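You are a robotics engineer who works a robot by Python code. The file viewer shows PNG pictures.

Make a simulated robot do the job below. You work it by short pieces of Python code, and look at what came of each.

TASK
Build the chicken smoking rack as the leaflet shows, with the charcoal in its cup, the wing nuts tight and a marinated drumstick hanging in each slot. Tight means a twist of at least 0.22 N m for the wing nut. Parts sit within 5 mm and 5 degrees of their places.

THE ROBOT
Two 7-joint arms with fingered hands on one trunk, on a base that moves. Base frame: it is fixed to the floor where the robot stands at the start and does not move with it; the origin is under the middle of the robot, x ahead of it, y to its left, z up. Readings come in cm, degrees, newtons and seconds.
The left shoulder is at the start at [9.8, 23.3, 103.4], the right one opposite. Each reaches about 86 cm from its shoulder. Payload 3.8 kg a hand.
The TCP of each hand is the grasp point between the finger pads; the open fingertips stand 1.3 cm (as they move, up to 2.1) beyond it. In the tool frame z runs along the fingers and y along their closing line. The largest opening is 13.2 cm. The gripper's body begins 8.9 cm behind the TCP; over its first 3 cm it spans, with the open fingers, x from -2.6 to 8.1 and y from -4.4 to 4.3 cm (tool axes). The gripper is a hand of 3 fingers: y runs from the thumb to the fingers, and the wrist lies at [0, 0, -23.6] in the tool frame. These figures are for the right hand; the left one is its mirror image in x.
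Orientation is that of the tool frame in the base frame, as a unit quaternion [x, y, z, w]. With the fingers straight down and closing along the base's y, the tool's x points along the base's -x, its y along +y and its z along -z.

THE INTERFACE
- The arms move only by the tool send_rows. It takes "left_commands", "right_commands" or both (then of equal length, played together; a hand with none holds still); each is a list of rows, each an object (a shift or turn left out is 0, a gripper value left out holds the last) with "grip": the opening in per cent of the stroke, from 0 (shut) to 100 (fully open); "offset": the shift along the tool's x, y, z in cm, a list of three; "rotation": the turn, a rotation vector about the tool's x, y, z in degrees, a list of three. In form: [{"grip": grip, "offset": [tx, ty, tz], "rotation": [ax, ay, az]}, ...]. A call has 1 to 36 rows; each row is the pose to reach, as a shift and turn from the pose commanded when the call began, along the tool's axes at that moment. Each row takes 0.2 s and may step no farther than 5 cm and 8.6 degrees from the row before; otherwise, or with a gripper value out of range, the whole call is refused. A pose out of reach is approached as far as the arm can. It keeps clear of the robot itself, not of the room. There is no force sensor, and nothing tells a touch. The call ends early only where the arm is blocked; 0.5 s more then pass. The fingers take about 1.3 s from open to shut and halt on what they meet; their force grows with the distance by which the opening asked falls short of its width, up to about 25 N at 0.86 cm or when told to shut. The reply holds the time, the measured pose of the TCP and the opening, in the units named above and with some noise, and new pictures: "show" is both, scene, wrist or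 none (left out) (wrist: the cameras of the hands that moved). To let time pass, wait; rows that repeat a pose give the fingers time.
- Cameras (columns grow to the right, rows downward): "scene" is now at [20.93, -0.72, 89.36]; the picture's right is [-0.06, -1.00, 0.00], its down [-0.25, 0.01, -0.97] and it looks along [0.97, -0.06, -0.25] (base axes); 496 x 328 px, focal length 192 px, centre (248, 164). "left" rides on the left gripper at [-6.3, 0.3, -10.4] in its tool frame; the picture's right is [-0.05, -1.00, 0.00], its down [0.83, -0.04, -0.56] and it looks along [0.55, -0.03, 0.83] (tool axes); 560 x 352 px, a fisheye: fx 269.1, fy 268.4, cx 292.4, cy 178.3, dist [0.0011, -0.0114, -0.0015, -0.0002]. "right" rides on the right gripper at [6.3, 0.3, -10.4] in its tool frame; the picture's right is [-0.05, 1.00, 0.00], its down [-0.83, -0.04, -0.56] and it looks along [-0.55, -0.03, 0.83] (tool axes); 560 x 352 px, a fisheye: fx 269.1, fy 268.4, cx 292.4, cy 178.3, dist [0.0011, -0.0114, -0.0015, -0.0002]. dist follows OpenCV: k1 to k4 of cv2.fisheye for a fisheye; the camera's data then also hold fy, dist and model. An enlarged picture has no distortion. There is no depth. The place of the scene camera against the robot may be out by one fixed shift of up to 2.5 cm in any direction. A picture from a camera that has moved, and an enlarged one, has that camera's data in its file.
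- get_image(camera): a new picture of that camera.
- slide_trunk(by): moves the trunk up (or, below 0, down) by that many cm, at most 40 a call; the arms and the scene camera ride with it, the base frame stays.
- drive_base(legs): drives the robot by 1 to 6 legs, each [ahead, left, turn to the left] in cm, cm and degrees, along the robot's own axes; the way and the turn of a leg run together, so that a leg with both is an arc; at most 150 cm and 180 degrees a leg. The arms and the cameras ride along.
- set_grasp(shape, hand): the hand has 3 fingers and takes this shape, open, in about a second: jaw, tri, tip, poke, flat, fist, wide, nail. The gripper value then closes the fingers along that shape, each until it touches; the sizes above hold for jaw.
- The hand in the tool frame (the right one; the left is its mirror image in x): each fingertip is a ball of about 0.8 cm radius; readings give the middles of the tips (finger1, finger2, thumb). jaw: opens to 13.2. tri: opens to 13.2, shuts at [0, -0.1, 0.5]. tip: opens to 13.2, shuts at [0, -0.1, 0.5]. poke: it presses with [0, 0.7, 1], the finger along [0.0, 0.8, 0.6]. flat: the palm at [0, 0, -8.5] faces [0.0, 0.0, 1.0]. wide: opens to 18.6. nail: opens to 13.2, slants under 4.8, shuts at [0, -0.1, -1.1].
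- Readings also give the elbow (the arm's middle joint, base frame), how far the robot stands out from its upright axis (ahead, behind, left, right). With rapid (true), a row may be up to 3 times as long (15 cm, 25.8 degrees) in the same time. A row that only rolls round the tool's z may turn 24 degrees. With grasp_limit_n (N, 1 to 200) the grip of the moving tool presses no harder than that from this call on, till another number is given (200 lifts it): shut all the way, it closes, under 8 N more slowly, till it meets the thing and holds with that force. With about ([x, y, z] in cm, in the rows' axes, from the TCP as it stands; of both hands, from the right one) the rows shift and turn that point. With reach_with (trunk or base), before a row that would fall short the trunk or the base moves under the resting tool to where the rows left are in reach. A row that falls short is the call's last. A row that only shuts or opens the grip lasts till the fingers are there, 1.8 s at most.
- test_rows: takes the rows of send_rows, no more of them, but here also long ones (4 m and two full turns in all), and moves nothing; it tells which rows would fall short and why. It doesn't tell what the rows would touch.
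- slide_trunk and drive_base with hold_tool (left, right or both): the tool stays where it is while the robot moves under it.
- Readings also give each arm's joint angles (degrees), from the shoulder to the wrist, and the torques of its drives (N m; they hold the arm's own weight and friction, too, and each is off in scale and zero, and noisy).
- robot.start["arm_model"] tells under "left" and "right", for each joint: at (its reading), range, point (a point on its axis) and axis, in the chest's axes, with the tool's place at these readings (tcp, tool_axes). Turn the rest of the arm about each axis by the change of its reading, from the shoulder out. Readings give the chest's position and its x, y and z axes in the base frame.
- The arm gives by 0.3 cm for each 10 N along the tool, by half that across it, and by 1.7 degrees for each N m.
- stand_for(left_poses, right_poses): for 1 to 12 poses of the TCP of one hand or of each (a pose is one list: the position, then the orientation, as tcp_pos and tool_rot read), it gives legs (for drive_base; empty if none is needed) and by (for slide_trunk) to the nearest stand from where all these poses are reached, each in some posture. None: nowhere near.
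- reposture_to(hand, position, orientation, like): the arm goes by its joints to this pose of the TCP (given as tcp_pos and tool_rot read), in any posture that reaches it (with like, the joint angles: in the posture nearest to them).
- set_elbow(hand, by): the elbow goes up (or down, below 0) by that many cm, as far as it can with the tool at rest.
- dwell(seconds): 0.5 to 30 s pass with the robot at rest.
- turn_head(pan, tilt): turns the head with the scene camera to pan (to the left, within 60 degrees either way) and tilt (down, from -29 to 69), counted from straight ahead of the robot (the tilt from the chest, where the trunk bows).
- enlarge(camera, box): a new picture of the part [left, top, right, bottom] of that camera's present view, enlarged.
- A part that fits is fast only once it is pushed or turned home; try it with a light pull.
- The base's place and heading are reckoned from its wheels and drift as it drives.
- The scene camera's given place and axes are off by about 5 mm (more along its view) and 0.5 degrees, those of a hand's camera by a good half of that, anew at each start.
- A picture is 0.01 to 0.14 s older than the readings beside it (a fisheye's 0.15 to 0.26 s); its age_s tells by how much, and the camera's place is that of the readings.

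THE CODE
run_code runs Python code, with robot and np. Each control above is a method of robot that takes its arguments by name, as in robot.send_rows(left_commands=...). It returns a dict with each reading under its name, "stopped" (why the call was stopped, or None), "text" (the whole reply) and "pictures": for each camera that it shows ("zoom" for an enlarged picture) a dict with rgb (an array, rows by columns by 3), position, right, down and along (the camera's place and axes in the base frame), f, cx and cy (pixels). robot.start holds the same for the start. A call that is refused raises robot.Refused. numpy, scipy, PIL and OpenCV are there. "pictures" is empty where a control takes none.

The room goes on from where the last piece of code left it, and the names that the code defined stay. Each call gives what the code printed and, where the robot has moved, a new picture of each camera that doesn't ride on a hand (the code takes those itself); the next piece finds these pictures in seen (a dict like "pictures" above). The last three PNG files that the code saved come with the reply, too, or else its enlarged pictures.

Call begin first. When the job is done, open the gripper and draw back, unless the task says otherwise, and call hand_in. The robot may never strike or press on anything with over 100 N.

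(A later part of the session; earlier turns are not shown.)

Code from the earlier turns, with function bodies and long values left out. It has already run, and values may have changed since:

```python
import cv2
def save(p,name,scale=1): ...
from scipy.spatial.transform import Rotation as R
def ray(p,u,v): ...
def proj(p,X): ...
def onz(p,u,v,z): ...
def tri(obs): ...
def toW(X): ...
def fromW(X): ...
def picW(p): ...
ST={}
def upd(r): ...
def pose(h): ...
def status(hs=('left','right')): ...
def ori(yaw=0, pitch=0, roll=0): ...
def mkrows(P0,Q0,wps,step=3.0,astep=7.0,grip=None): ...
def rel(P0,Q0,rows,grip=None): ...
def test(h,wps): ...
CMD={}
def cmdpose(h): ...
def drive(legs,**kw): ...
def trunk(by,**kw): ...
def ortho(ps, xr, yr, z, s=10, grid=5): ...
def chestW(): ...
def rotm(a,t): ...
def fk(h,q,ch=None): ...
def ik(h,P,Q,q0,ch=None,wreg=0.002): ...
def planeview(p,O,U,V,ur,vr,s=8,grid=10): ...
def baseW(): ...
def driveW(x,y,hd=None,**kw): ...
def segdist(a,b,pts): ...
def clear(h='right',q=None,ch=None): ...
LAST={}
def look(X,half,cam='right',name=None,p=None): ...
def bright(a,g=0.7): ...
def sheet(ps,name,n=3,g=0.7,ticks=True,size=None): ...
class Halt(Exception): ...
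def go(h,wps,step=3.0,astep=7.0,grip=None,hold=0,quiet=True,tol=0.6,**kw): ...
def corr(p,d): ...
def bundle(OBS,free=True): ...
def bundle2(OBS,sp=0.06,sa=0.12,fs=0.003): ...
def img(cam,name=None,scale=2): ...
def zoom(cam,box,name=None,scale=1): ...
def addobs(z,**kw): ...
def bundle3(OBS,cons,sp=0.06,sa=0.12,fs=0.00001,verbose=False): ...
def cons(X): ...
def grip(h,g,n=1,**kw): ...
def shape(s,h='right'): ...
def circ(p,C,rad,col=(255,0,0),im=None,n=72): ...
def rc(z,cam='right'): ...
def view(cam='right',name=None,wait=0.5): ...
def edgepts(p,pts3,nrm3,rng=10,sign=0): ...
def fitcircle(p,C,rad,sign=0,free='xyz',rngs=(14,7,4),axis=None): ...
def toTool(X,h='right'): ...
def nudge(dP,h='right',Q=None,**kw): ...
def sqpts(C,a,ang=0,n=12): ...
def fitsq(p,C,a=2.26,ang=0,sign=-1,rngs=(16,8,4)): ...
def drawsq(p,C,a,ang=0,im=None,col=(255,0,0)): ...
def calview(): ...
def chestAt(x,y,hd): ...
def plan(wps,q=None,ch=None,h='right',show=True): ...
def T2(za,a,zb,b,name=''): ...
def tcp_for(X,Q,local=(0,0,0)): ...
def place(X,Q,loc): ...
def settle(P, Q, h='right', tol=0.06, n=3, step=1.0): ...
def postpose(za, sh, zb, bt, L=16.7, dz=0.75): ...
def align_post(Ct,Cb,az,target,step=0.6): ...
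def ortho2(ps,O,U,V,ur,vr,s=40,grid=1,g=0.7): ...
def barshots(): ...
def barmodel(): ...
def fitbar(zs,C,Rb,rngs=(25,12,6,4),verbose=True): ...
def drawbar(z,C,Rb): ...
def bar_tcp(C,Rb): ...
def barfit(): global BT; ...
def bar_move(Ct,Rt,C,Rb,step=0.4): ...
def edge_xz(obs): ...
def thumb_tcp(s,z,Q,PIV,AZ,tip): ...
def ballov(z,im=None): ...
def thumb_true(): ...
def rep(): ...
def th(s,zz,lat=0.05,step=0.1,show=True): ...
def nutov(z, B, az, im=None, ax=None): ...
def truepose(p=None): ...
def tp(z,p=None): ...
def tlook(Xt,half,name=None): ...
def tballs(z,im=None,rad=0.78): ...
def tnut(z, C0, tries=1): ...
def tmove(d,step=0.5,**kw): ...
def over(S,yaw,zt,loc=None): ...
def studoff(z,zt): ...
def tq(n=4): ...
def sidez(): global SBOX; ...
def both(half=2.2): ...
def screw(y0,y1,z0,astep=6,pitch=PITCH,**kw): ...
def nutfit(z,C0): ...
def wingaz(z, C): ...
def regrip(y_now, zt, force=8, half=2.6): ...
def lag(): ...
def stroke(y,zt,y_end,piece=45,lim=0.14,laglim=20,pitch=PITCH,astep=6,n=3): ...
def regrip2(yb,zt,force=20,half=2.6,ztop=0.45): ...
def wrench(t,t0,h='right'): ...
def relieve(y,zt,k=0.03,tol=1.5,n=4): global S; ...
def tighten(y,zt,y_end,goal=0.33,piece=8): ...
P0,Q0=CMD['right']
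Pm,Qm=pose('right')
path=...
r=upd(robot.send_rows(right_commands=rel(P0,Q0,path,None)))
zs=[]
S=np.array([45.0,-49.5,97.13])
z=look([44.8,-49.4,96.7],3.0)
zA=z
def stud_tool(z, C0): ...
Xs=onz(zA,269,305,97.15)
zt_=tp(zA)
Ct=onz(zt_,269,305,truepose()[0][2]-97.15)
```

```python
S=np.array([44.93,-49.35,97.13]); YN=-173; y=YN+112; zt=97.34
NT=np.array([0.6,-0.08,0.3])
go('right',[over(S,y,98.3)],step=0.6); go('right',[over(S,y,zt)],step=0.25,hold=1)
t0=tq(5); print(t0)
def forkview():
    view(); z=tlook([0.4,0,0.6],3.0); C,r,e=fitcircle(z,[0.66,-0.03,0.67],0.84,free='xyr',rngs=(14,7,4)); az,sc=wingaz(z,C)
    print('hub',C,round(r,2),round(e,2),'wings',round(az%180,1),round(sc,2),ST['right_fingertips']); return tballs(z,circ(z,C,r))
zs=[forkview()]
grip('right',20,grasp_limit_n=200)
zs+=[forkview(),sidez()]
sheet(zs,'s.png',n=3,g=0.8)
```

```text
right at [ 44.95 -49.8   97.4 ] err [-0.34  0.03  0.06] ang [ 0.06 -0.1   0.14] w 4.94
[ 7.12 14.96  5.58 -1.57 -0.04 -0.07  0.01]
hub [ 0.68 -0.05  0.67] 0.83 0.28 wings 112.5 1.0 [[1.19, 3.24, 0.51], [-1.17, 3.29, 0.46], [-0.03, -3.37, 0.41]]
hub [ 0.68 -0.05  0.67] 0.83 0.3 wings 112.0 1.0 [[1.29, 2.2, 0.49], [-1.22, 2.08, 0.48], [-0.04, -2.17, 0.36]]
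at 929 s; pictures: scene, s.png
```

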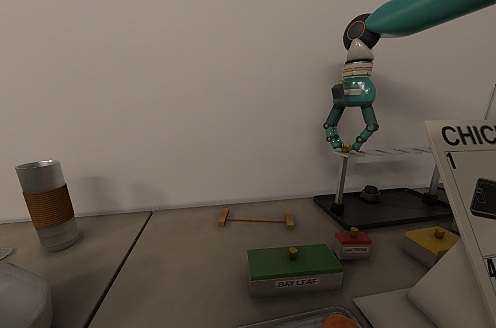

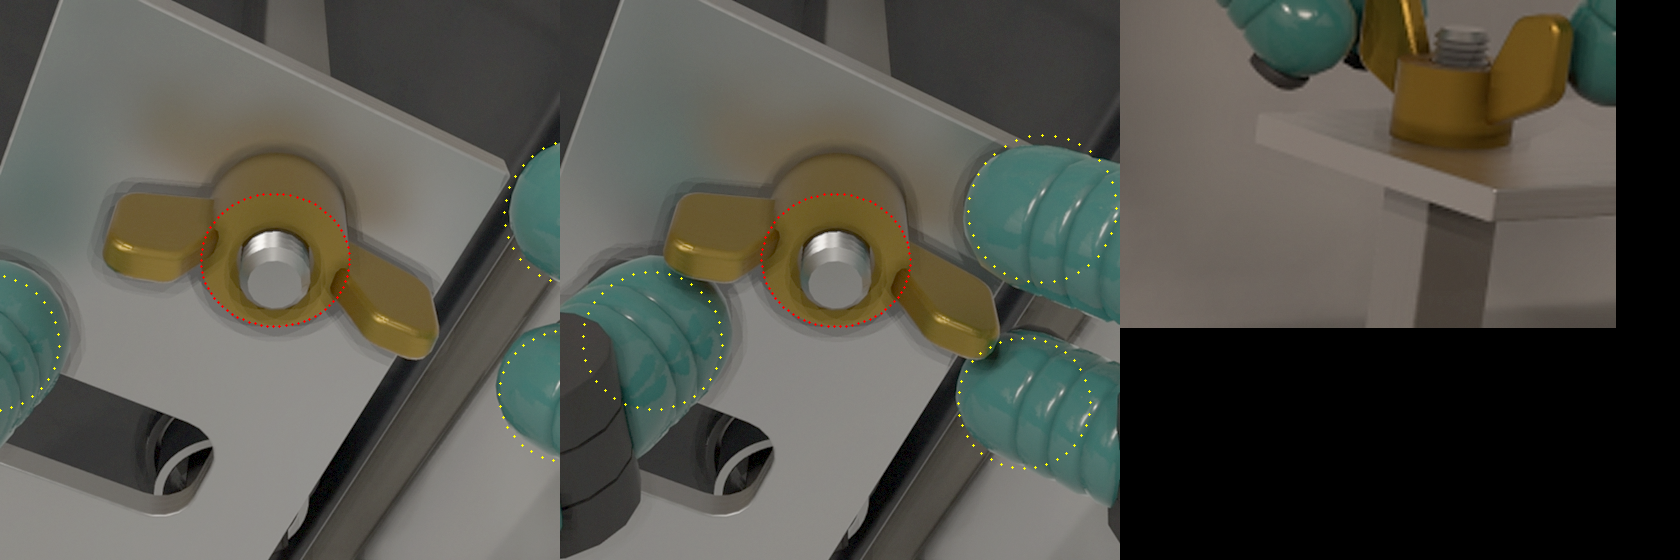

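```python
grip('right',11,grasp_limit_n=200)
zs=[forkview()]; print(wrench(tq(3),t0))
def fork(y,zt,y_end,goal=0.36,piece=5):
    while y>y_end+0.1:
        y1=max(y-piece,y_end); zt=screw(y,y1,zt,pitch=0.0,astep=2,tol=0.8); y=y1
        t=tq(3); f=wrench(t,t0)
        view(wait=0); z=tlook([0.4,0,0.6],3.0); az,sc=wingaz(z,np.array([0.66,-0.03,0.67]))
        print(round(y),'tq7',round(t[6]-t0[6],3),'F',f,'w',ST['right_grip_width'],'wings',round(az%180,1),round(sc,2),'nut yaw',round(y-az%180,1))
        if t[6]-t0[6]>goal or np.linalg.norm(f[:3])>5: break
    return y,zt
y,zt=fork(y,zt,y-30)
zs+=[forkview(),sidez()]
sheet(zs,'s.png',n=3,g=0.8)
```

```text
hub [ 0.47 -0.24  0.67] 0.79 1.89 wings 157.6 0.5 [[1.19, 1.14, 0.44], [-1.22, 1.27, 0.51], [-0.03, -1.0, 0.24]]
[-0.38  0.36 -3.    0.05]
right at [ 45.1  -49.8   97.69] err [-0.14  0.07  0.35] ang [-0.02  0.26 -0.03] w 1.27
-66 tq7 0.009 F [ 0.13  1.26 -2.79 -0.01] w 0.97 wings 114.5 0.73 nut yaw -180.5
right at [ 44.96 -49.92  97.65] err [-0.24 -0.03  0.31] ang [-0.1  -0.06  0.2 ] w 0.94
-71 tq7 0.059 F [-0.04  0.77 -2.95 -0.06] w 0.94 wings 110.2 0.67 nut yaw -181.2
right at [ 44.96 -49.93  97.63] err [-0.19 -0.01  0.29] ang [-0.1  -0.05  0.66] w 0.94
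-76 tq7 0.203 F [-0.6   0.76 -3.09 -0.2 ] w 0.94 wings 106.9 0.6 nut yaw -182.9
right at [ 44.89 -49.96  97.55] err [-0.21 -0.03  0.21] ang [0.1  0.05 0.72] w 0.94
-81 tq7 0.316 F [-0.6   1.01 -2.94 -0.32] w 0.93 wings 106.5 0.6 nut yaw -187.5
-86 tq7 0.373 F [-0.54  2.63 -3.27 -0.37] w 0.93 wings 105.3 0.57 nut yaw -191.3
hub [ 0.78 -0.04  0.67] 0.83 0.33 wings 104.0 0.63 [[1.2, 1.51, 0.63], [-1.19, 1.33, 0.54], [-0.01, -1.28, 0.39]]
at 945 s; pictures: scene, s.png
```

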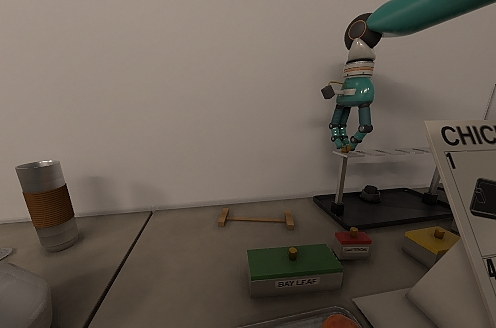

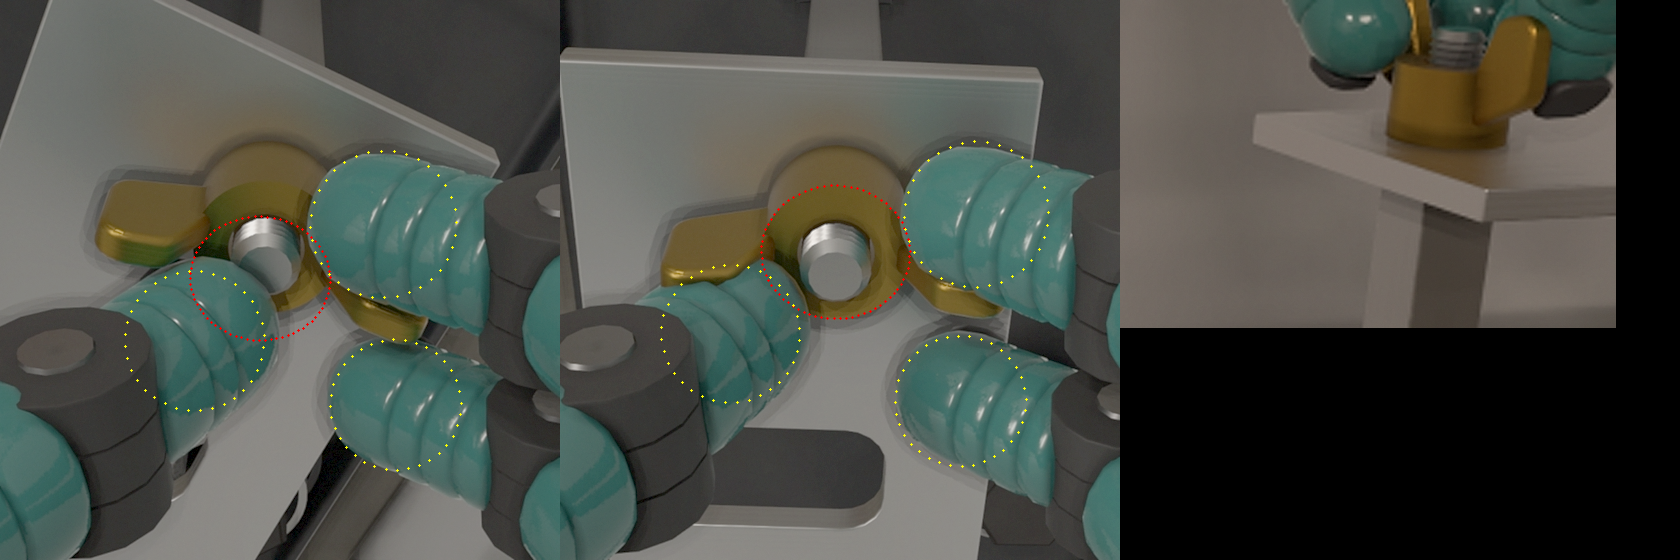

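```python
print(tq(4))
go('right',[over(S,-77,zt)],astep=3,hold=1,tol=0.8); y=-77; print(tq(2))
grip('right',38)
zs=[forkview(),sidez()]
go('right',[over(S,y,104)],step=1.5,hold=1)
view('right','a0.png')
sheet(zs,'s.png',n=2,g=0.8); status(['right'])
```

```text
[ 6.6  12.86  4.94 -1.04  0.6   0.16  0.37]
right at [ 44.85 -49.93  97.51] err [-0.29 -0.01  0.17] ang [0.05 0.15 0.02] w 0.88
[ 6.52 13.48  5.03 -1.3   0.2   0.04  0.05]
hub [0.67 0.02 0.67] 0.84 0.38 wings 103.5 1.0 [[1.27, 3.41, 0.6], [-1.17, 3.28, 0.64], [-0.04, -3.38, 0.41]]
t 952.7 base [-18.59 -20.39] 34.7 chest [-19.46 -21.17 117.69] trunk [-47.5, 0.7]
right [ 44.95 -49.81 104.05] x [-0.22  0.97 -0.  ] y [ 0.97  0.22 -0.  ] z [-0. -0. -1.] w 5.0 jaw
   q [28.5, 108.3, -22.1, 82.7, 108.3, -89.2, 16.3] elbow [ 17.73 -61.88 127.32] tq [7.35, 13.94, 5.74, -1.69, -0.07, -0.06, 0.02]
at 953 s; pictures: scene, a0.png, s.png
```

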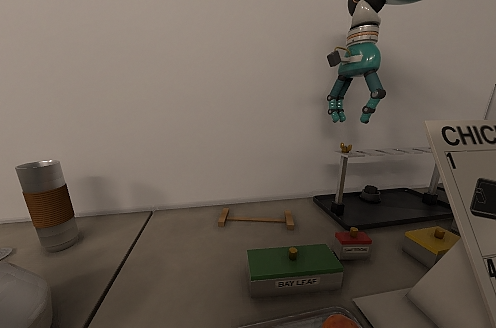

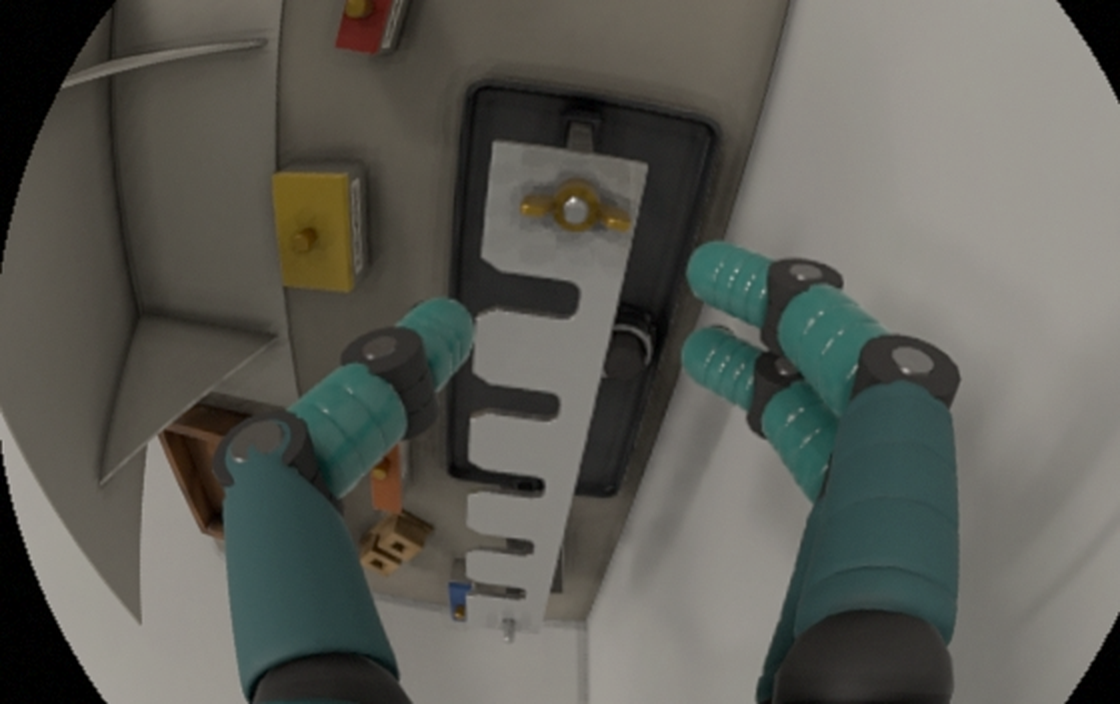

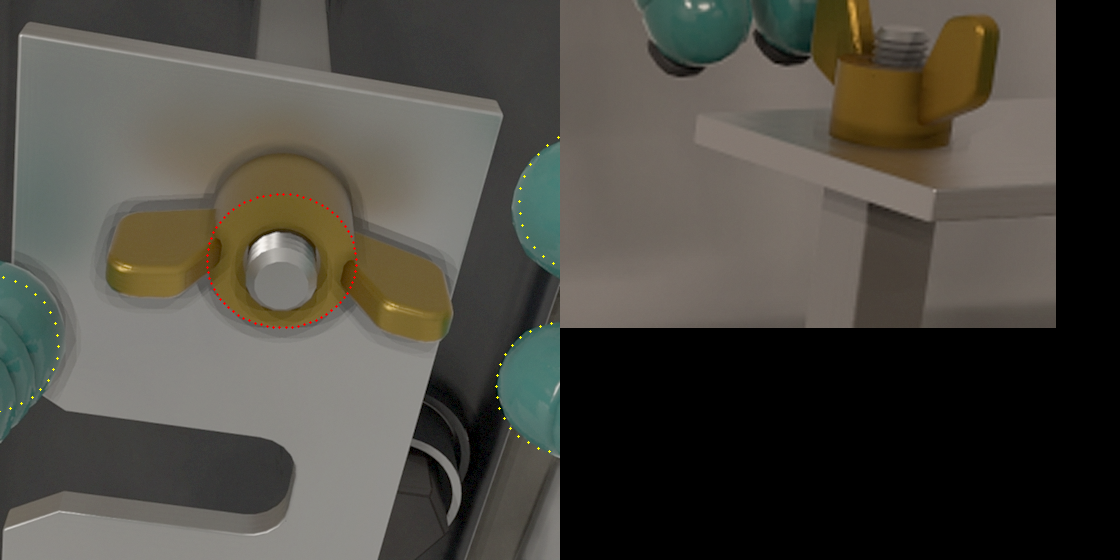

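```python
S_L=S.copy()
go('right',[([40,-54,110],ori(-60)),([33,-60,112],ori(-50))],step=3)
status(['right'])
ch=chestAt(-18,-46,25)
def lean(yaw,az,deg):
    # fingers-down pose whose wrist leans by deg toward azimuth az
    ax=np.array([-np.sin(np.radians(az)),np.cos(np.radians(az)),0]); return R.from_rotvec(np.radians(deg)*ax)*ori(yaw)
N2=np.array([12.2,-105.8,78.04])
Qg=lean(-50,90,8); print(Qg.apply([0,0,-1]))
q=plan([([25,-92,108],ori(-50)),(N2+[0,3,20],Qg),(N2+[0,0,1.6],Qg),(N2+[0,3,24],Qg),([44.8,-80.35,104],Qg)]+[([44.8,-80.35,97.4],ori(y)) for y in(-50,30,-50,-130,-210)],ch=ch)
```

```text
right at [ 32.66 -59.89 112.21] err [-0.34  0.11  0.21] ang [-0.18 -0.15 -0.18] w 5.0
t 954.5 base [-18.59 -20.39] 34.7 chest [-19.64 -21.18 117.81] trunk [-47.5, 0.7]
right [ 32.66 -59.89 112.21] x [-0.64  0.77 -0.  ] y [ 0.77  0.64 -0.  ] z [ 0. -0. -1.] w 5.0 jaw
   q [53.4, 141.8, -62.6, 98.5, 128.4, -81.8, -28.5] elbow [  3.19 -63.13 138.35] tq [1.02, 8.87, 4.83, -3.76, -0.05, -0.13, 0.08]
[0.   0.14 0.99]
[ 25 -92 108] q [ 55. 142. -68. 106. 126. -75. -34.] err 0.0 clr [22.5 26.6 11.1 13.7] elbow [ -4.3 -92.5 137.7] wrist [ 25.  -92.  131.6]
[  12.2 -102.8   98. ] q [ 24. 146. -90. 112. 145. -35. -69.] err 2.76 clr [22.5 22.6 12.2 12.8] elbow [ -0.6 -87.8 142. ] wrist [  14.2 -101.1  119.7]
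[  12.2 -105.8   79.6] q [ 17. 120. -95. 106. 140. -10. -64.] err 0.0 clr [22.  19.4 19.6 17.5] elbow [  6.4 -93.9 131.1] wrist [  12.2 -102.5  103. ]
[  12.2 -102.8  102. ] q [ 39. 146. -90. 105. 132. -53. -59.] err 4.99 clr [22.6 19.8 20.  17.7] elbow [ -3.9 -90.1 140.4] wrist [  17.2 -102.1  123.1]
[ 44.8 -80.4 104. ] q [ 78.  94. -66.  78.  95. -96. -12.] err 2.82 clr [15.8 18.6 11.9  9.3] elbow [ 17.3 -88.6 125.4] wrist [ 44.8 -77.1 127.4]
[ 44.8 -80.4  97.4] q [ 69.  95. -67.  77. 103. -83. -16.] err 0.0 clr [15.2 17.  22.  19.7] elbow [ 16.6 -89.7 124. ] wrist [ 44.8 -80.3 121. ]
[ 44.8 -80.4  97.4] q [ 68.  95. -65.  77. 102. -84. -96.] err 0.0 clr [15.  16.8 22.1 17.6] elbow [ 16.6 -89.8 123.8] wrist [ 44.8 -80.3 121. ]
[ 44.8 -80.4  97.4] q [ 69.  95. -67.  77. 103. -83. -16.] err 0.0 clr [15.  16.8 22.1 17.6] elbow [ 16.6 -89.7 124. ] wrist [ 44.8 -80.3 121. ]
[ 44.8 -80.4  97.4] q [ 71.  96. -70.  77. 103. -82.  64.] err 0.0 clr [15.2 17.  22.1 20.9] elbow [ 16.6 -89.6 124.3] wrist [ 44.8 -80.3 121. ]
[ 44.8 -80.4  97.4] q [ 73.  96. -72.  78. 104. -82. 144.] err 0.0 clr [15.3 17.1 22.1 28.7] elbow [ 16.6 -89.6 124.5] wrist [ 44.8 -80.3 121. ]
at 954 s; pictures: scene
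```

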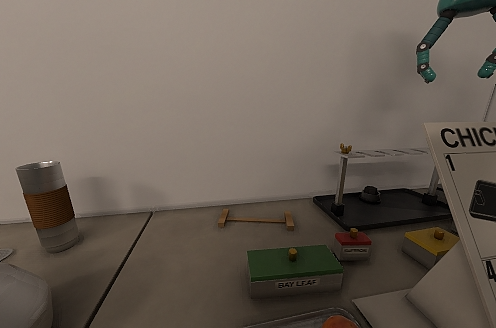

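```python
r=driveW(-18,-46,25); CMD.pop('right',None); status()
view('right','a0.png')
```

```text
t 957.7 base [-17.63 -46.01] 25.2 chest [-18.86 -46.42 117.86] trunk [-47.5, 0.7]
left [-20.86   6.55 110.05] x [ 0.37 -0.78  0.5 ] y [-0.9  -0.43 -0.  ] z [ 0.22 -0.45 -0.87] w 13.19 jaw
   q [85.0, 137.7, -83.2, 106.6, -38.9, 93.3, -12.4] elbow [-47.57  -3.24 131.26] tq [-0.75, 2.51, 6.13, -2.8, 0.23, 0.19, 0.17]
right [ 26.42 -93.04 112.13] x [-0.5   0.86 -0.  ] y [0.86 0.5  0.  ] z [ 0. -0. -1.] w 5.0 jaw
   q [53.2, 141.6, -62.4, 98.3, 128.4, -81.9, -28.4] elbow [ -3.37 -91.4  138.34] tq [1.41, 9.37, 4.57, -2.94, -0.07, -0.05, 0.0]
at 958 s; pictures: scene, a0.png
```

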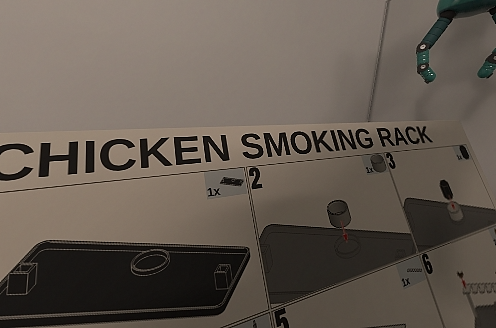

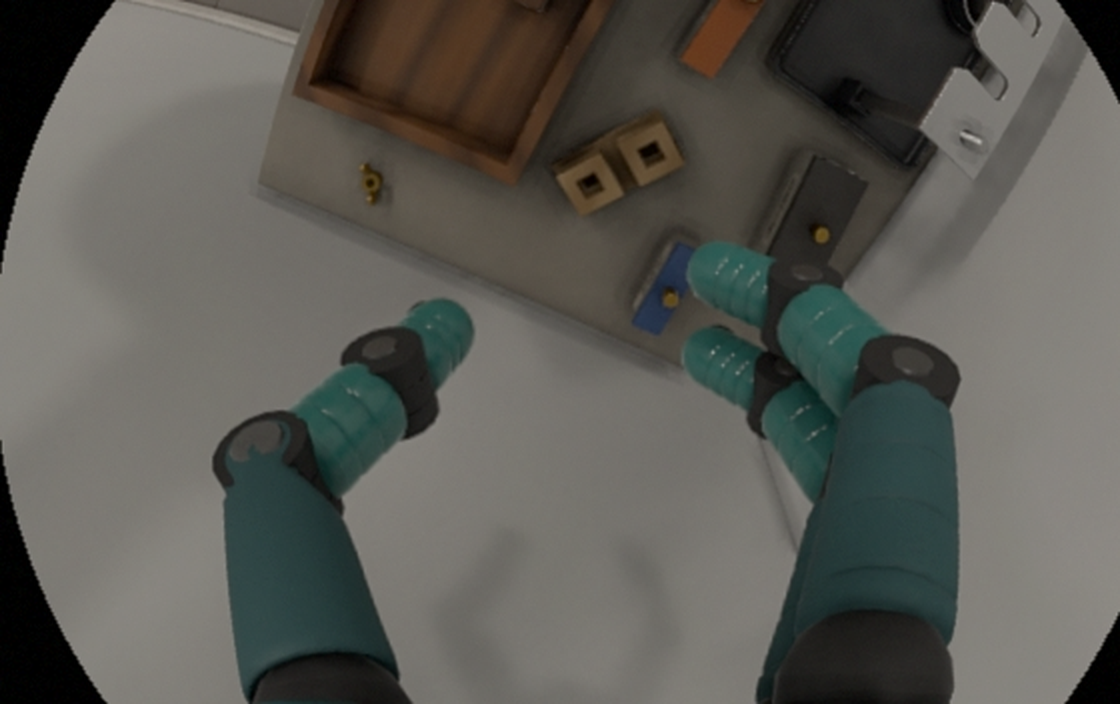

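```python
p=LAST['right']; print(onz(p,186,92,79.3))
Qg=lean(-50,90,8)
q=plan([([24,-96,100],Qg),([15,-100,91],Qg),([12.2,-102,89],Qg)])
go('right',[([24,-96,100],Qg),([15,-100,91],Qg),([12.2,-102,89],Qg)],step=2.5,hold=1)
view('right','a0.png'); zA=look([12.2,-105.8,79],3); pA=LAST['right']; zW=look([12,-108,78],9)
sheet([zA,zW],'s.png',n=2); status(['right'])
```

```text
[  12.5  -105.68   79.3 ]
[ 24 -96 100] q [ 51. 140. -78. 111. 115. -60. -31.] err 0.0 clr [22.2 19.9 13.1  9.6] elbow [ -2.4 -92.1 137.4] wrist [ 24.  -92.7 123.4]
[  15 -100   91] q [  49.  141. -101.  119.  108.  -36.  -35.] err 0.0 clr [22.2 16.6 13.4 10. ] elbow [ -3.5 -92.2 137.4] wrist [ 15.  -96.7 114.4]
[  12.2 -102.    89. ] q [  49.  141. -109.  118.  108.  -31.  -40.] err 0.0 clr [22.3 18.1 17.5 15.3] elbow [ -3.7 -92.5 137. ] wrist [ 12.2 -98.7 112.4]
t 961.8 base [-17.62 -45.97] 25.2 chest [-18.98 -46.18 117.76] trunk [-47.5, 0.7]
right [  12.17 -101.85   89.01] x [-0.64  0.76 -0.11] y [ 0.77  0.63 -0.09] z [-0.   -0.14 -0.99] w 5.0 jaw
   q [48.8, 141.0, -108.8, 118.3, 107.2, -30.1, -38.9] elbow [ -3.6  -92.21 137.02] tq [-2.14, 9.26, 2.23, -2.17, -0.15, -0.05, -0.01]
at 962 s; pictures: scene, a0.png, s.png
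```

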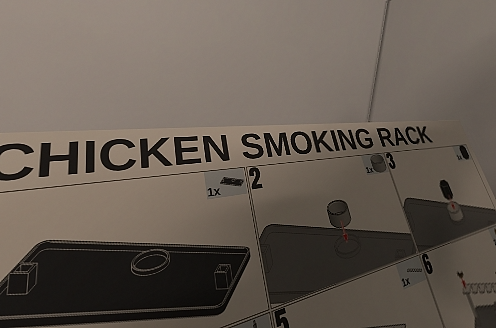

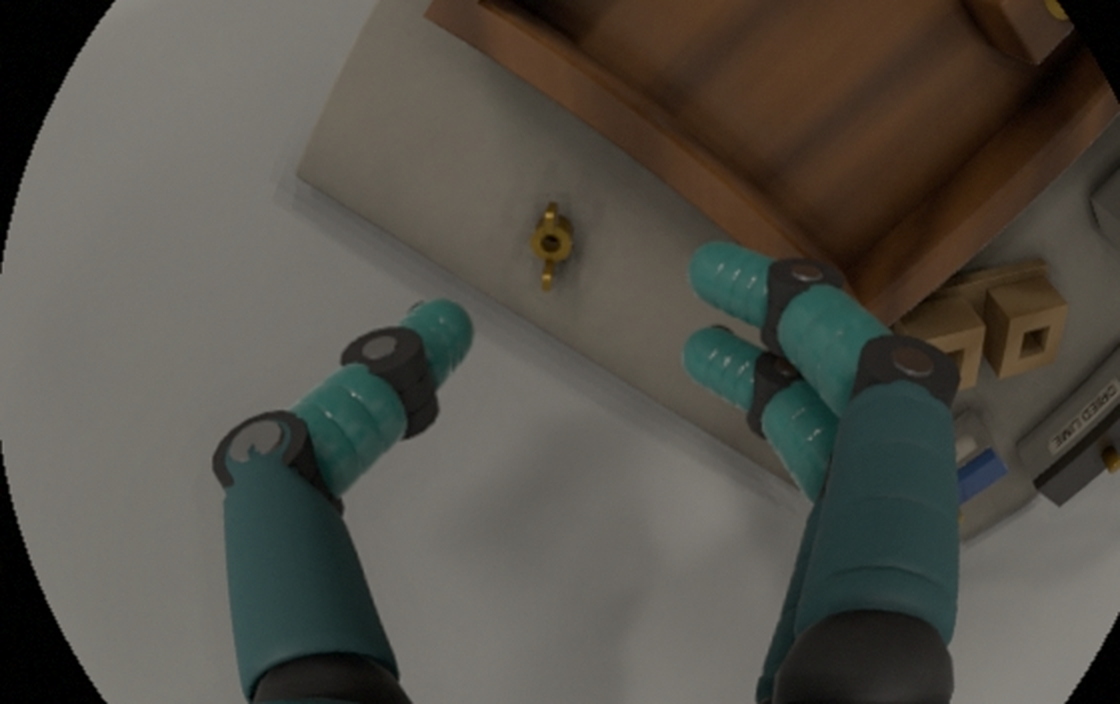

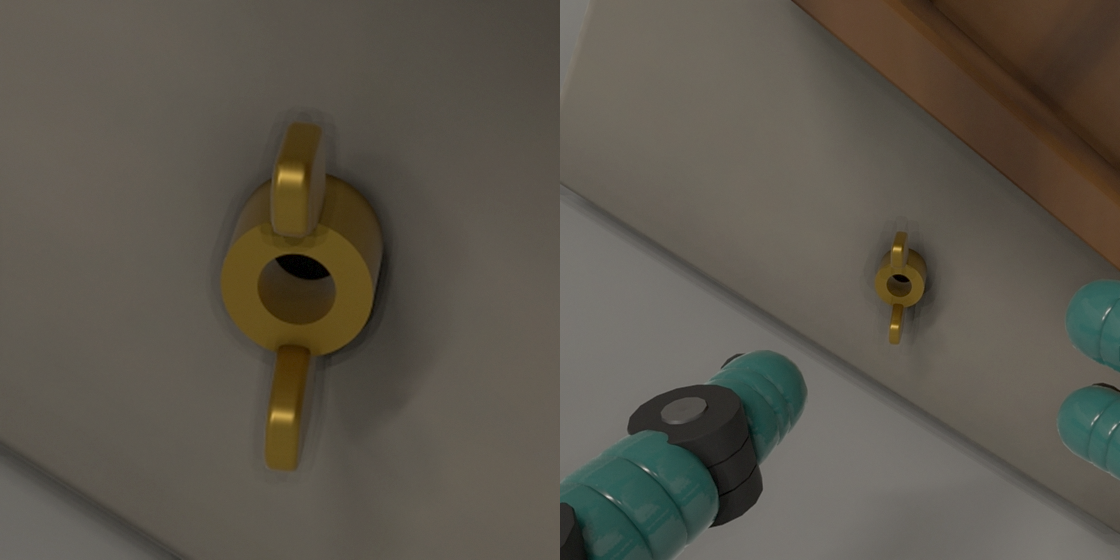

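```python
C=onz(zA,297,289,79.29); C1,r1,e1=fitcircle(zA,C,0.43,free='xyr',rngs=(8,5,3)); print(C1,r1,e1,fitcircle(zA,C,0.84,free='xyz',rngs=(8,5,3)))
w3=onz(zA,291,175,80.1); w4=onz(zA,283,462,80.1); print(np.degrees(np.arctan2(*(w3-w4)[1::-1])),(w3+w4)/2,np.linalg.norm(w3-w4))
print('table edge',[onz(zW,u,v,78.04) for u,v in((0,182),(280,361),(540,527))])
print('wood',[onz(zW,u,v,78.04) for u,v in((232,0),(400,139),(559,270))])
N2=np.r_[C1[:2],78.04]
# hand hull points in the tool frame
HP=np.array([[sx*2.8,sy*4.4,zz] for sx in(1,-1) for sy in(1,-1) for zz in(-8.9,-12)]+[[-5.3,sy*1.5,zz] for sy in(1,-1) for zz in(-12,-15)]+[[sx*0.95,-6.3,-4.6] for sx in(1,-1)]+[[sx*2.15,6.3,-4.6] for sx in(1,-1)]+[[sx*0.95,-5.5,-8.5] for sx in(1,-1)]+[[4.2*np.cos(a_),4.2*np.sin(a_),-23.6] for a_ in np.linspace(0,6.28,12)])
for dg in(0,4,6,8):
    Q=lean(-52,90,dg); X=N2+[0,0,1.6]+Q.apply(HP-[0,0.25,0]); i=np.argmin(X[:,1]); print(dg,X[:,1].min().round(2),HP[i],'tips z',(N2[2]+1.05+Q.apply(np.array([[1.2,0.85,0],[-1.2,0.85,0],[0,-1.55,0]]))[:,2]-N2[2]).round(2))
save(nutov(zA,N2,128),'s.png')
```

```text
[  12.23 -105.58   79.29] 0.43395522516926666 0.03668620877773046 (array([  12.22, -105.54,   79.36]), 0.84, 0.21052182125457153)
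122.38325980804852 [  12.23 -105.58   80.1 ] 3.4649375340543136
table edge [array([   1.25, -110.3 ,   78.04]), array([  12.5 , -110.52,   78.04]), array([  27.23, -110.8 ,   78.04])]
wood [array([   5.22, -100.82,   78.04]), array([  11.14, -100.87,   78.04]), array([  18.1 , -100.92,   78.04])]
0 -110.83 [ -5.3  -1.5 -12. ] tips z [1.05 1.05 1.05]
4 -110.03 [-0.95 -6.3  -4.6 ] tips z [0.95 1.08 1.12]
6 -109.85 [-0.95 -6.3  -4.6 ] tips z [0.9  1.09 1.15]
8 -109.67 [-0.95 -6.3  -4.6 ] tips z [0.85 1.11 1.18]
at 962 s; pictures: s.png
```

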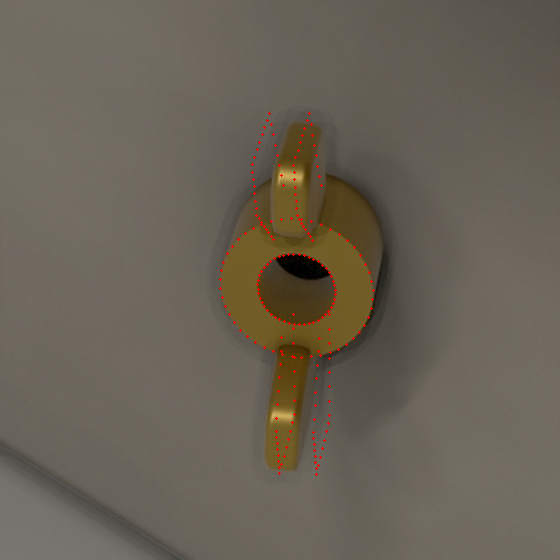

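```python
Qg=lean(-57.6,90,6)
grip('right',15); print(ST['right_fingertips'],ST['right_grip_width'])
LN=np.array([0.0,0.17,0.47])
def gpose(up): return (N2+[0,0,1.12]-Qg.apply(LN)+Qg.apply([0,0,-up]),Qg)
go('right',[gpose(8),gpose(5.5)],step=1.5,hold=1)
view('right','a0.png'); pB=LAST['right']; zB=look(N2+[0,0,1],3); zW2=look([13,-101.5,80.5],7)
C1,r1,e1=fitcircle(zB,N2+[0,0,1.25],0.43,free='xyr',rngs=(20,10,5,3)); print(C1,r1,e1)
im=bright(zW2['rgb'],0.6).copy()
for zz,col in((78.04,(0,255,0)),(80,(255,255,0)),(81,(0,255,255)),(82,(255,0,0))):
    for u,v in proj(zW2,np.array([[x,-100.87,zz] for x in np.arange(6,22,0.5)])): cv2.circle(im,(int(u),int(v)),1,col,-1)
sheet([circ(zB,C1,r1),im],'s.png',n=2,g=1)
```

```text
[[1.2, 1.65, 0.52], [-1.21, 1.73, 0.47], [-0.01, -1.81, 0.38]] 2.05
[  12.2  -105.59   79.29] 0.43229985188416914 0.008734882898877826
at 965 s; pictures: scene, a0.png, s.png
```

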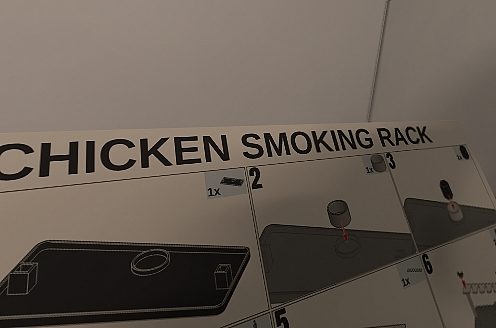

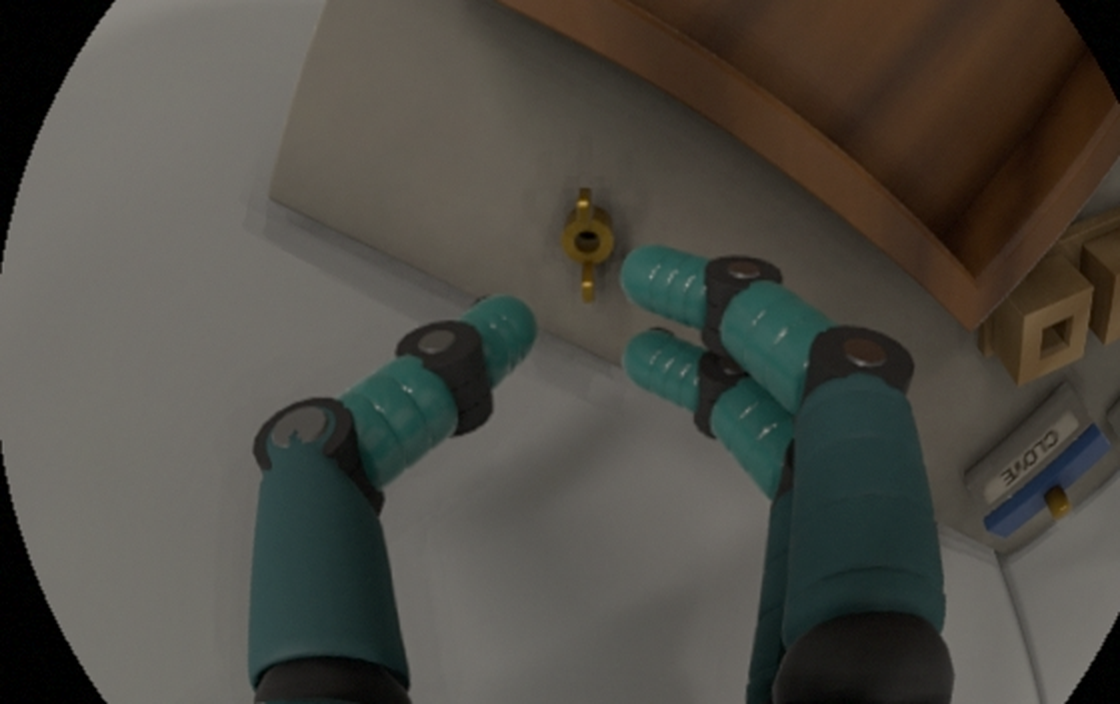

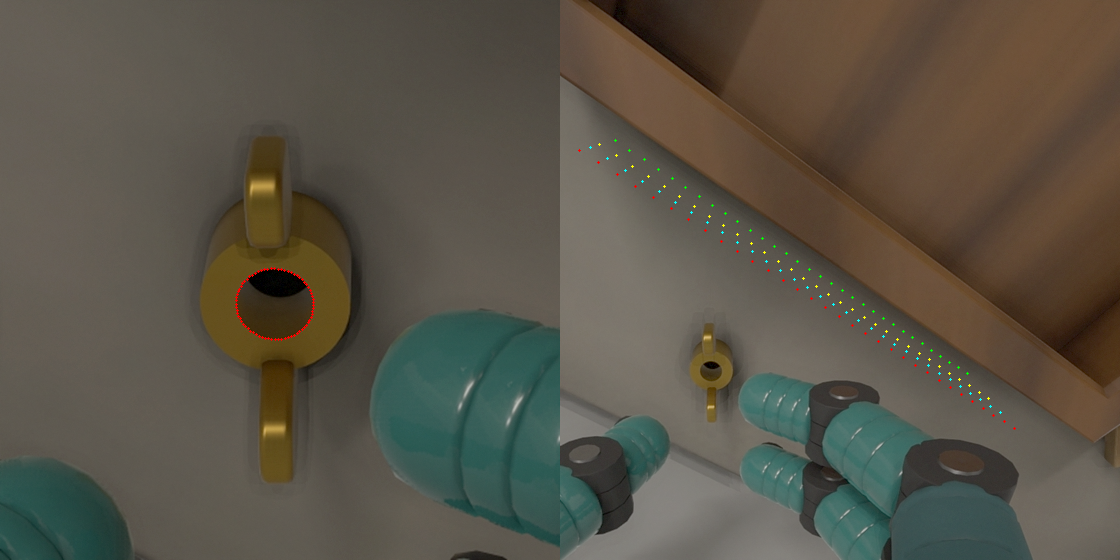

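```python
N2=np.r_[C1[:2],78.04]
def nutnow(up):
    view(); P,Q=truepose(); X=N2+[0,0,1.25]; z=look(X,3.0)
    zt_=tp(z); ax=Q.inv().apply([0,0,-1.0]); C0=Q.inv().apply(X-P)
    C,r,e=fitcircle(zt_,C0,0.43,free='xyz',rngs=(20,10,5,3),axis=ax); print('hub top in tool',C,'err',round(e,2),'from world',C0,ST['right_joint torques'])
    return C,e,tballs(zt_,circ(z,P+Q.apply(C),0.43))
zs=[]
go('right',[gpose(2.2)],step=0.8,hold=1); C,e,im=nutnow(2.2); zs.append(im)
go('right',[gpose(1.0)],step=0.4,hold=1); C,e,im=nutnow(1.0); zs.append(im)
sheet(zs,'s.png',n=2,g=1)
```

```text
hub top in tool [0.1  0.23 2.63] err 0.03 from world [0.04 0.32 2.72] [-1.6, 10.01, 1.45, -1.94, -0.12, -0.09, -0.01]
hub top in tool [0.13 0.23 1.39] err 0.08 from world [0.01 0.22 1.51] [-0.94, 9.56, 0.54, -2.23, -0.05, -0.01, 0.0]
at 969 s; pictures: scene, s.png
```

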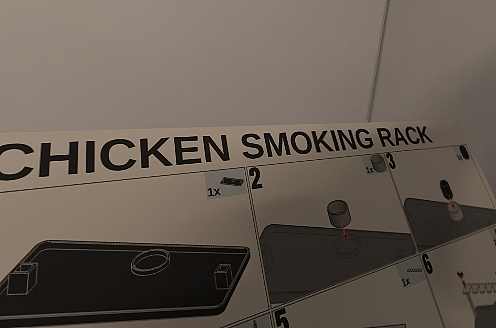

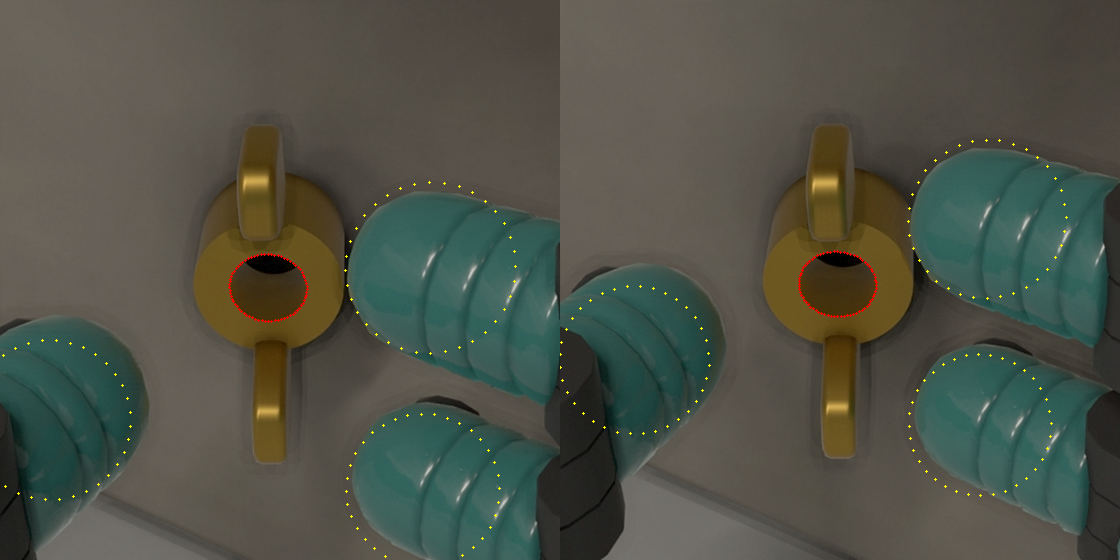

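```python
zs=[]
tmove([0.06,-0.02,1.04],step=0.3); C,e,im=nutnow(0); zs.append(im)
if e<0.5 and np.linalg.norm(C-[0.06,0.26,0.35])<0.2:
    print(grip('right',0,grasp_limit_n=6),ST['right_fingertips'])
    view(); z=tlook([0.06,0.28,0.5],2.6); zs.append(bright(z['rgb'],0.7))
    nudge([0,0.15,1.6],step=0.4,hold=1)
    view(wait=1); z=tlook([0.06,0.28,0.5],2.6); zs.append(bright(z['rgb'],0.7)); print(ST['right_fingertips'])
sheet(zs,'s.png',n=3,g=1)
```

```text
hub top in tool [0.   0.25 0.42] err 0.04 from world [-0.05  0.15  0.49] [-1.23, 10.18, 0.68, -1.99, -0.08, -0.06, -0.02]
0.71 [[1.2, 1.09, 0.55], [-1.2, 1.24, 0.62], [-0.09, -1.4, 0.3]]
[[1.2, 1.09, 0.55], [-1.21, 1.31, 0.57], [-0.09, -1.4, 0.3]]
at 974 s; pictures: scene, s.png
```

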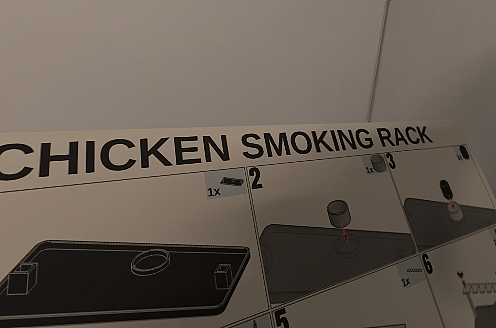

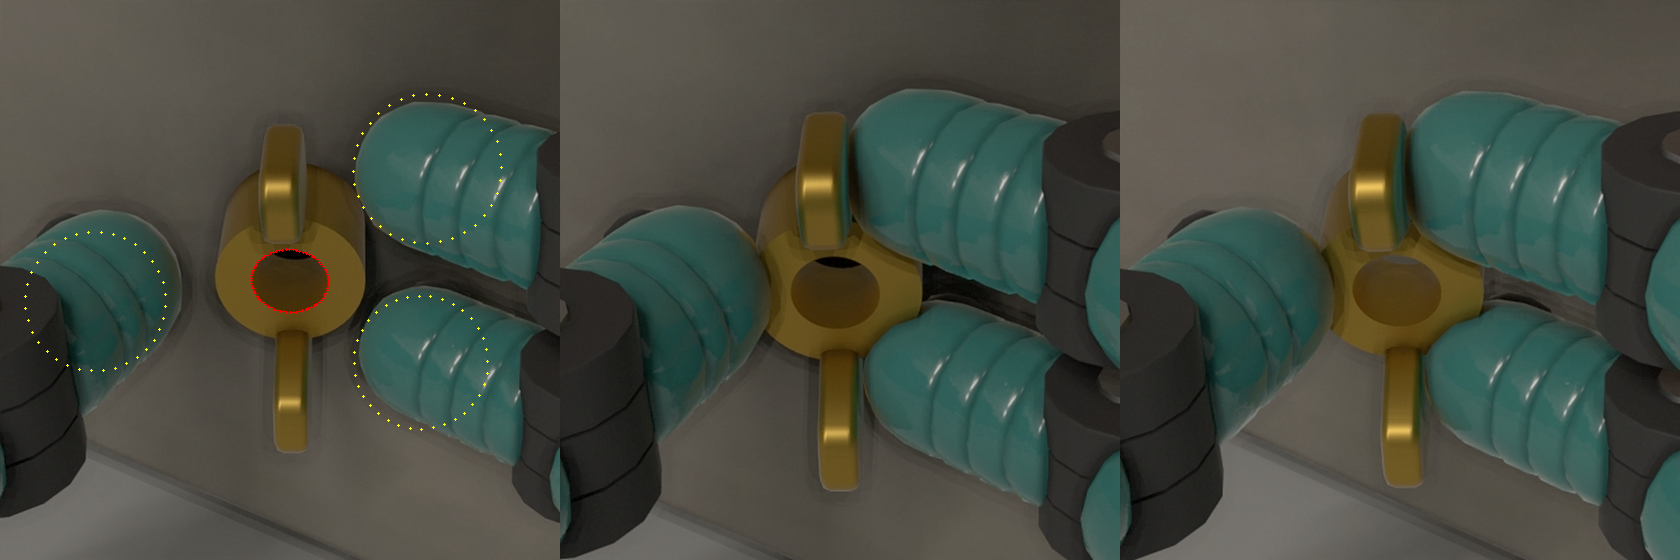

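```python
AXN=np.array([-0.088,-0.085,-0.992]); AXN/=np.linalg.norm(AXN)
def upright(yaw):
    Q=ori(yaw); v=Q.apply(AXN); return R.align_vectors([[0,0,1]],[v])[0]*Q
P0,Q0=cmdpose('right')
SR=np.array([44.8,-80.35,97.13])
wps=[(P0+[0,0.7,6],Q0),([15,-100,91],Q0),([25,-96,100],Q0),([34,-88,103],upright(-30)),([44.3,-80.5,102.3],upright(0))]
q=plan(wps+[([44.8,-80.35,101.7],upright(y)) for y in (0,45,90)])
```

```text
[  12.  -104.7   87.2] q [  54.  137. -116.  110.  118.  -30.  -45.] err 0.0 clr [22.2 20.6 20.6 17.5] elbow [ -3.  -93.7 135.1] wrist [  12.  -102.3  110.7]
[  15 -100   91] q [  49.  141. -102.  117.  113.  -37.  -33.] err 0.0 clr [22.2 17.3 15.8 12.7] elbow [ -3.6 -92.2 137.3] wrist [ 15.  -97.5 114.5]
[ 25 -96 100] q [ 51. 138. -78. 108. 117. -60. -26.] err 0.0 clr [22.2 17.5 13.8  9.8] elbow [ -1.7 -92.3 137. ] wrist [ 25.  -93.5 123.5]
[ 34 -88 103] q [ 54. 123. -60. 102. 109. -76. -37.] err 0.0 clr [22.1 20.8 12.8  9.3] elbow [  5.1 -93.2 132.6] wrist [ 33.2 -85.2 126.5]
[ 44.3 -80.5 102.3] q [ 63. 100. -53.  86.  96. -88. -60.] err 0.0 clr [16.3 18.5 15.7 12.5] elbow [ 14.9 -90.6 125.2] wrist [ 42.2 -78.5 125.8]
[ 44.8 -80.4 101.7] q [ 63.  99. -53.  84.  95. -88. -61.] err 0.0 clr [15.9 18.1 21.7 17.5] elbow [ 15.3 -90.3 124.8] wrist [ 42.7 -78.3 125.2]
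[ 44.8 -80.4 101.7] q [  60.  102.  -53.   85.  101.  -82. -108.] err 0.0 clr [16.3 18.4 21.5 17.8] elbow [ 14.  -91.2 125.5] wrist [ 41.9 -80.4 125.2]
[ 44.8 -80.4 101.7] q [  58.  101.  -51.   80.  106.  -82. -158.] err 0.0 clr [16.6 18.9 21.6 21.5] elbow [ 14.2 -91.1 125.2] wrist [ 42.8 -82.4 125.2]
at 974 s; pictures: none, as the robot has not moved
```

```python
go('right',wps[:1],step=1.2); go('right',wps[1:],step=2.5,astep=5,hold=1)
view(); z=tlook([0.06,0.28,0.5],2.6); C,r,e=fitcircle(z,[0.0,0.27,0.38],0.43,free='xyz',rngs=(14,7,4),axis=AXN); print(C,e); zs=[circ(z,C,0.43)]
view('right','a0.png'); zA=look(SR,3); zs.append(zA)
sheet(zs,'s.png',n=2,g=0.7); status(['right'])
```

```text
[-0.05  0.28  0.58] 0.7740468481160949
t 981.6 base [-17.62 -45.97] 25.2 chest [-18.98 -46.17 117.76] trunk [-47.5, 0.7]
right [ 44.24 -80.41 102.3 ] x [-1.   -0.   -0.09] y [ 0.    1.   -0.09] z [ 0.09 -0.09 -0.99] w 0.68 jaw
   q [58.2, 99.2, -47.2, 85.9, 94.6, -89.0, -59.8] elbow [ 15.07 -90.65 124.58] tq [9.22, 11.16, 5.44, -0.92, -0.17, -0.06, 0.03]
at 982 s; pictures: scene, a0.png, s.png
```

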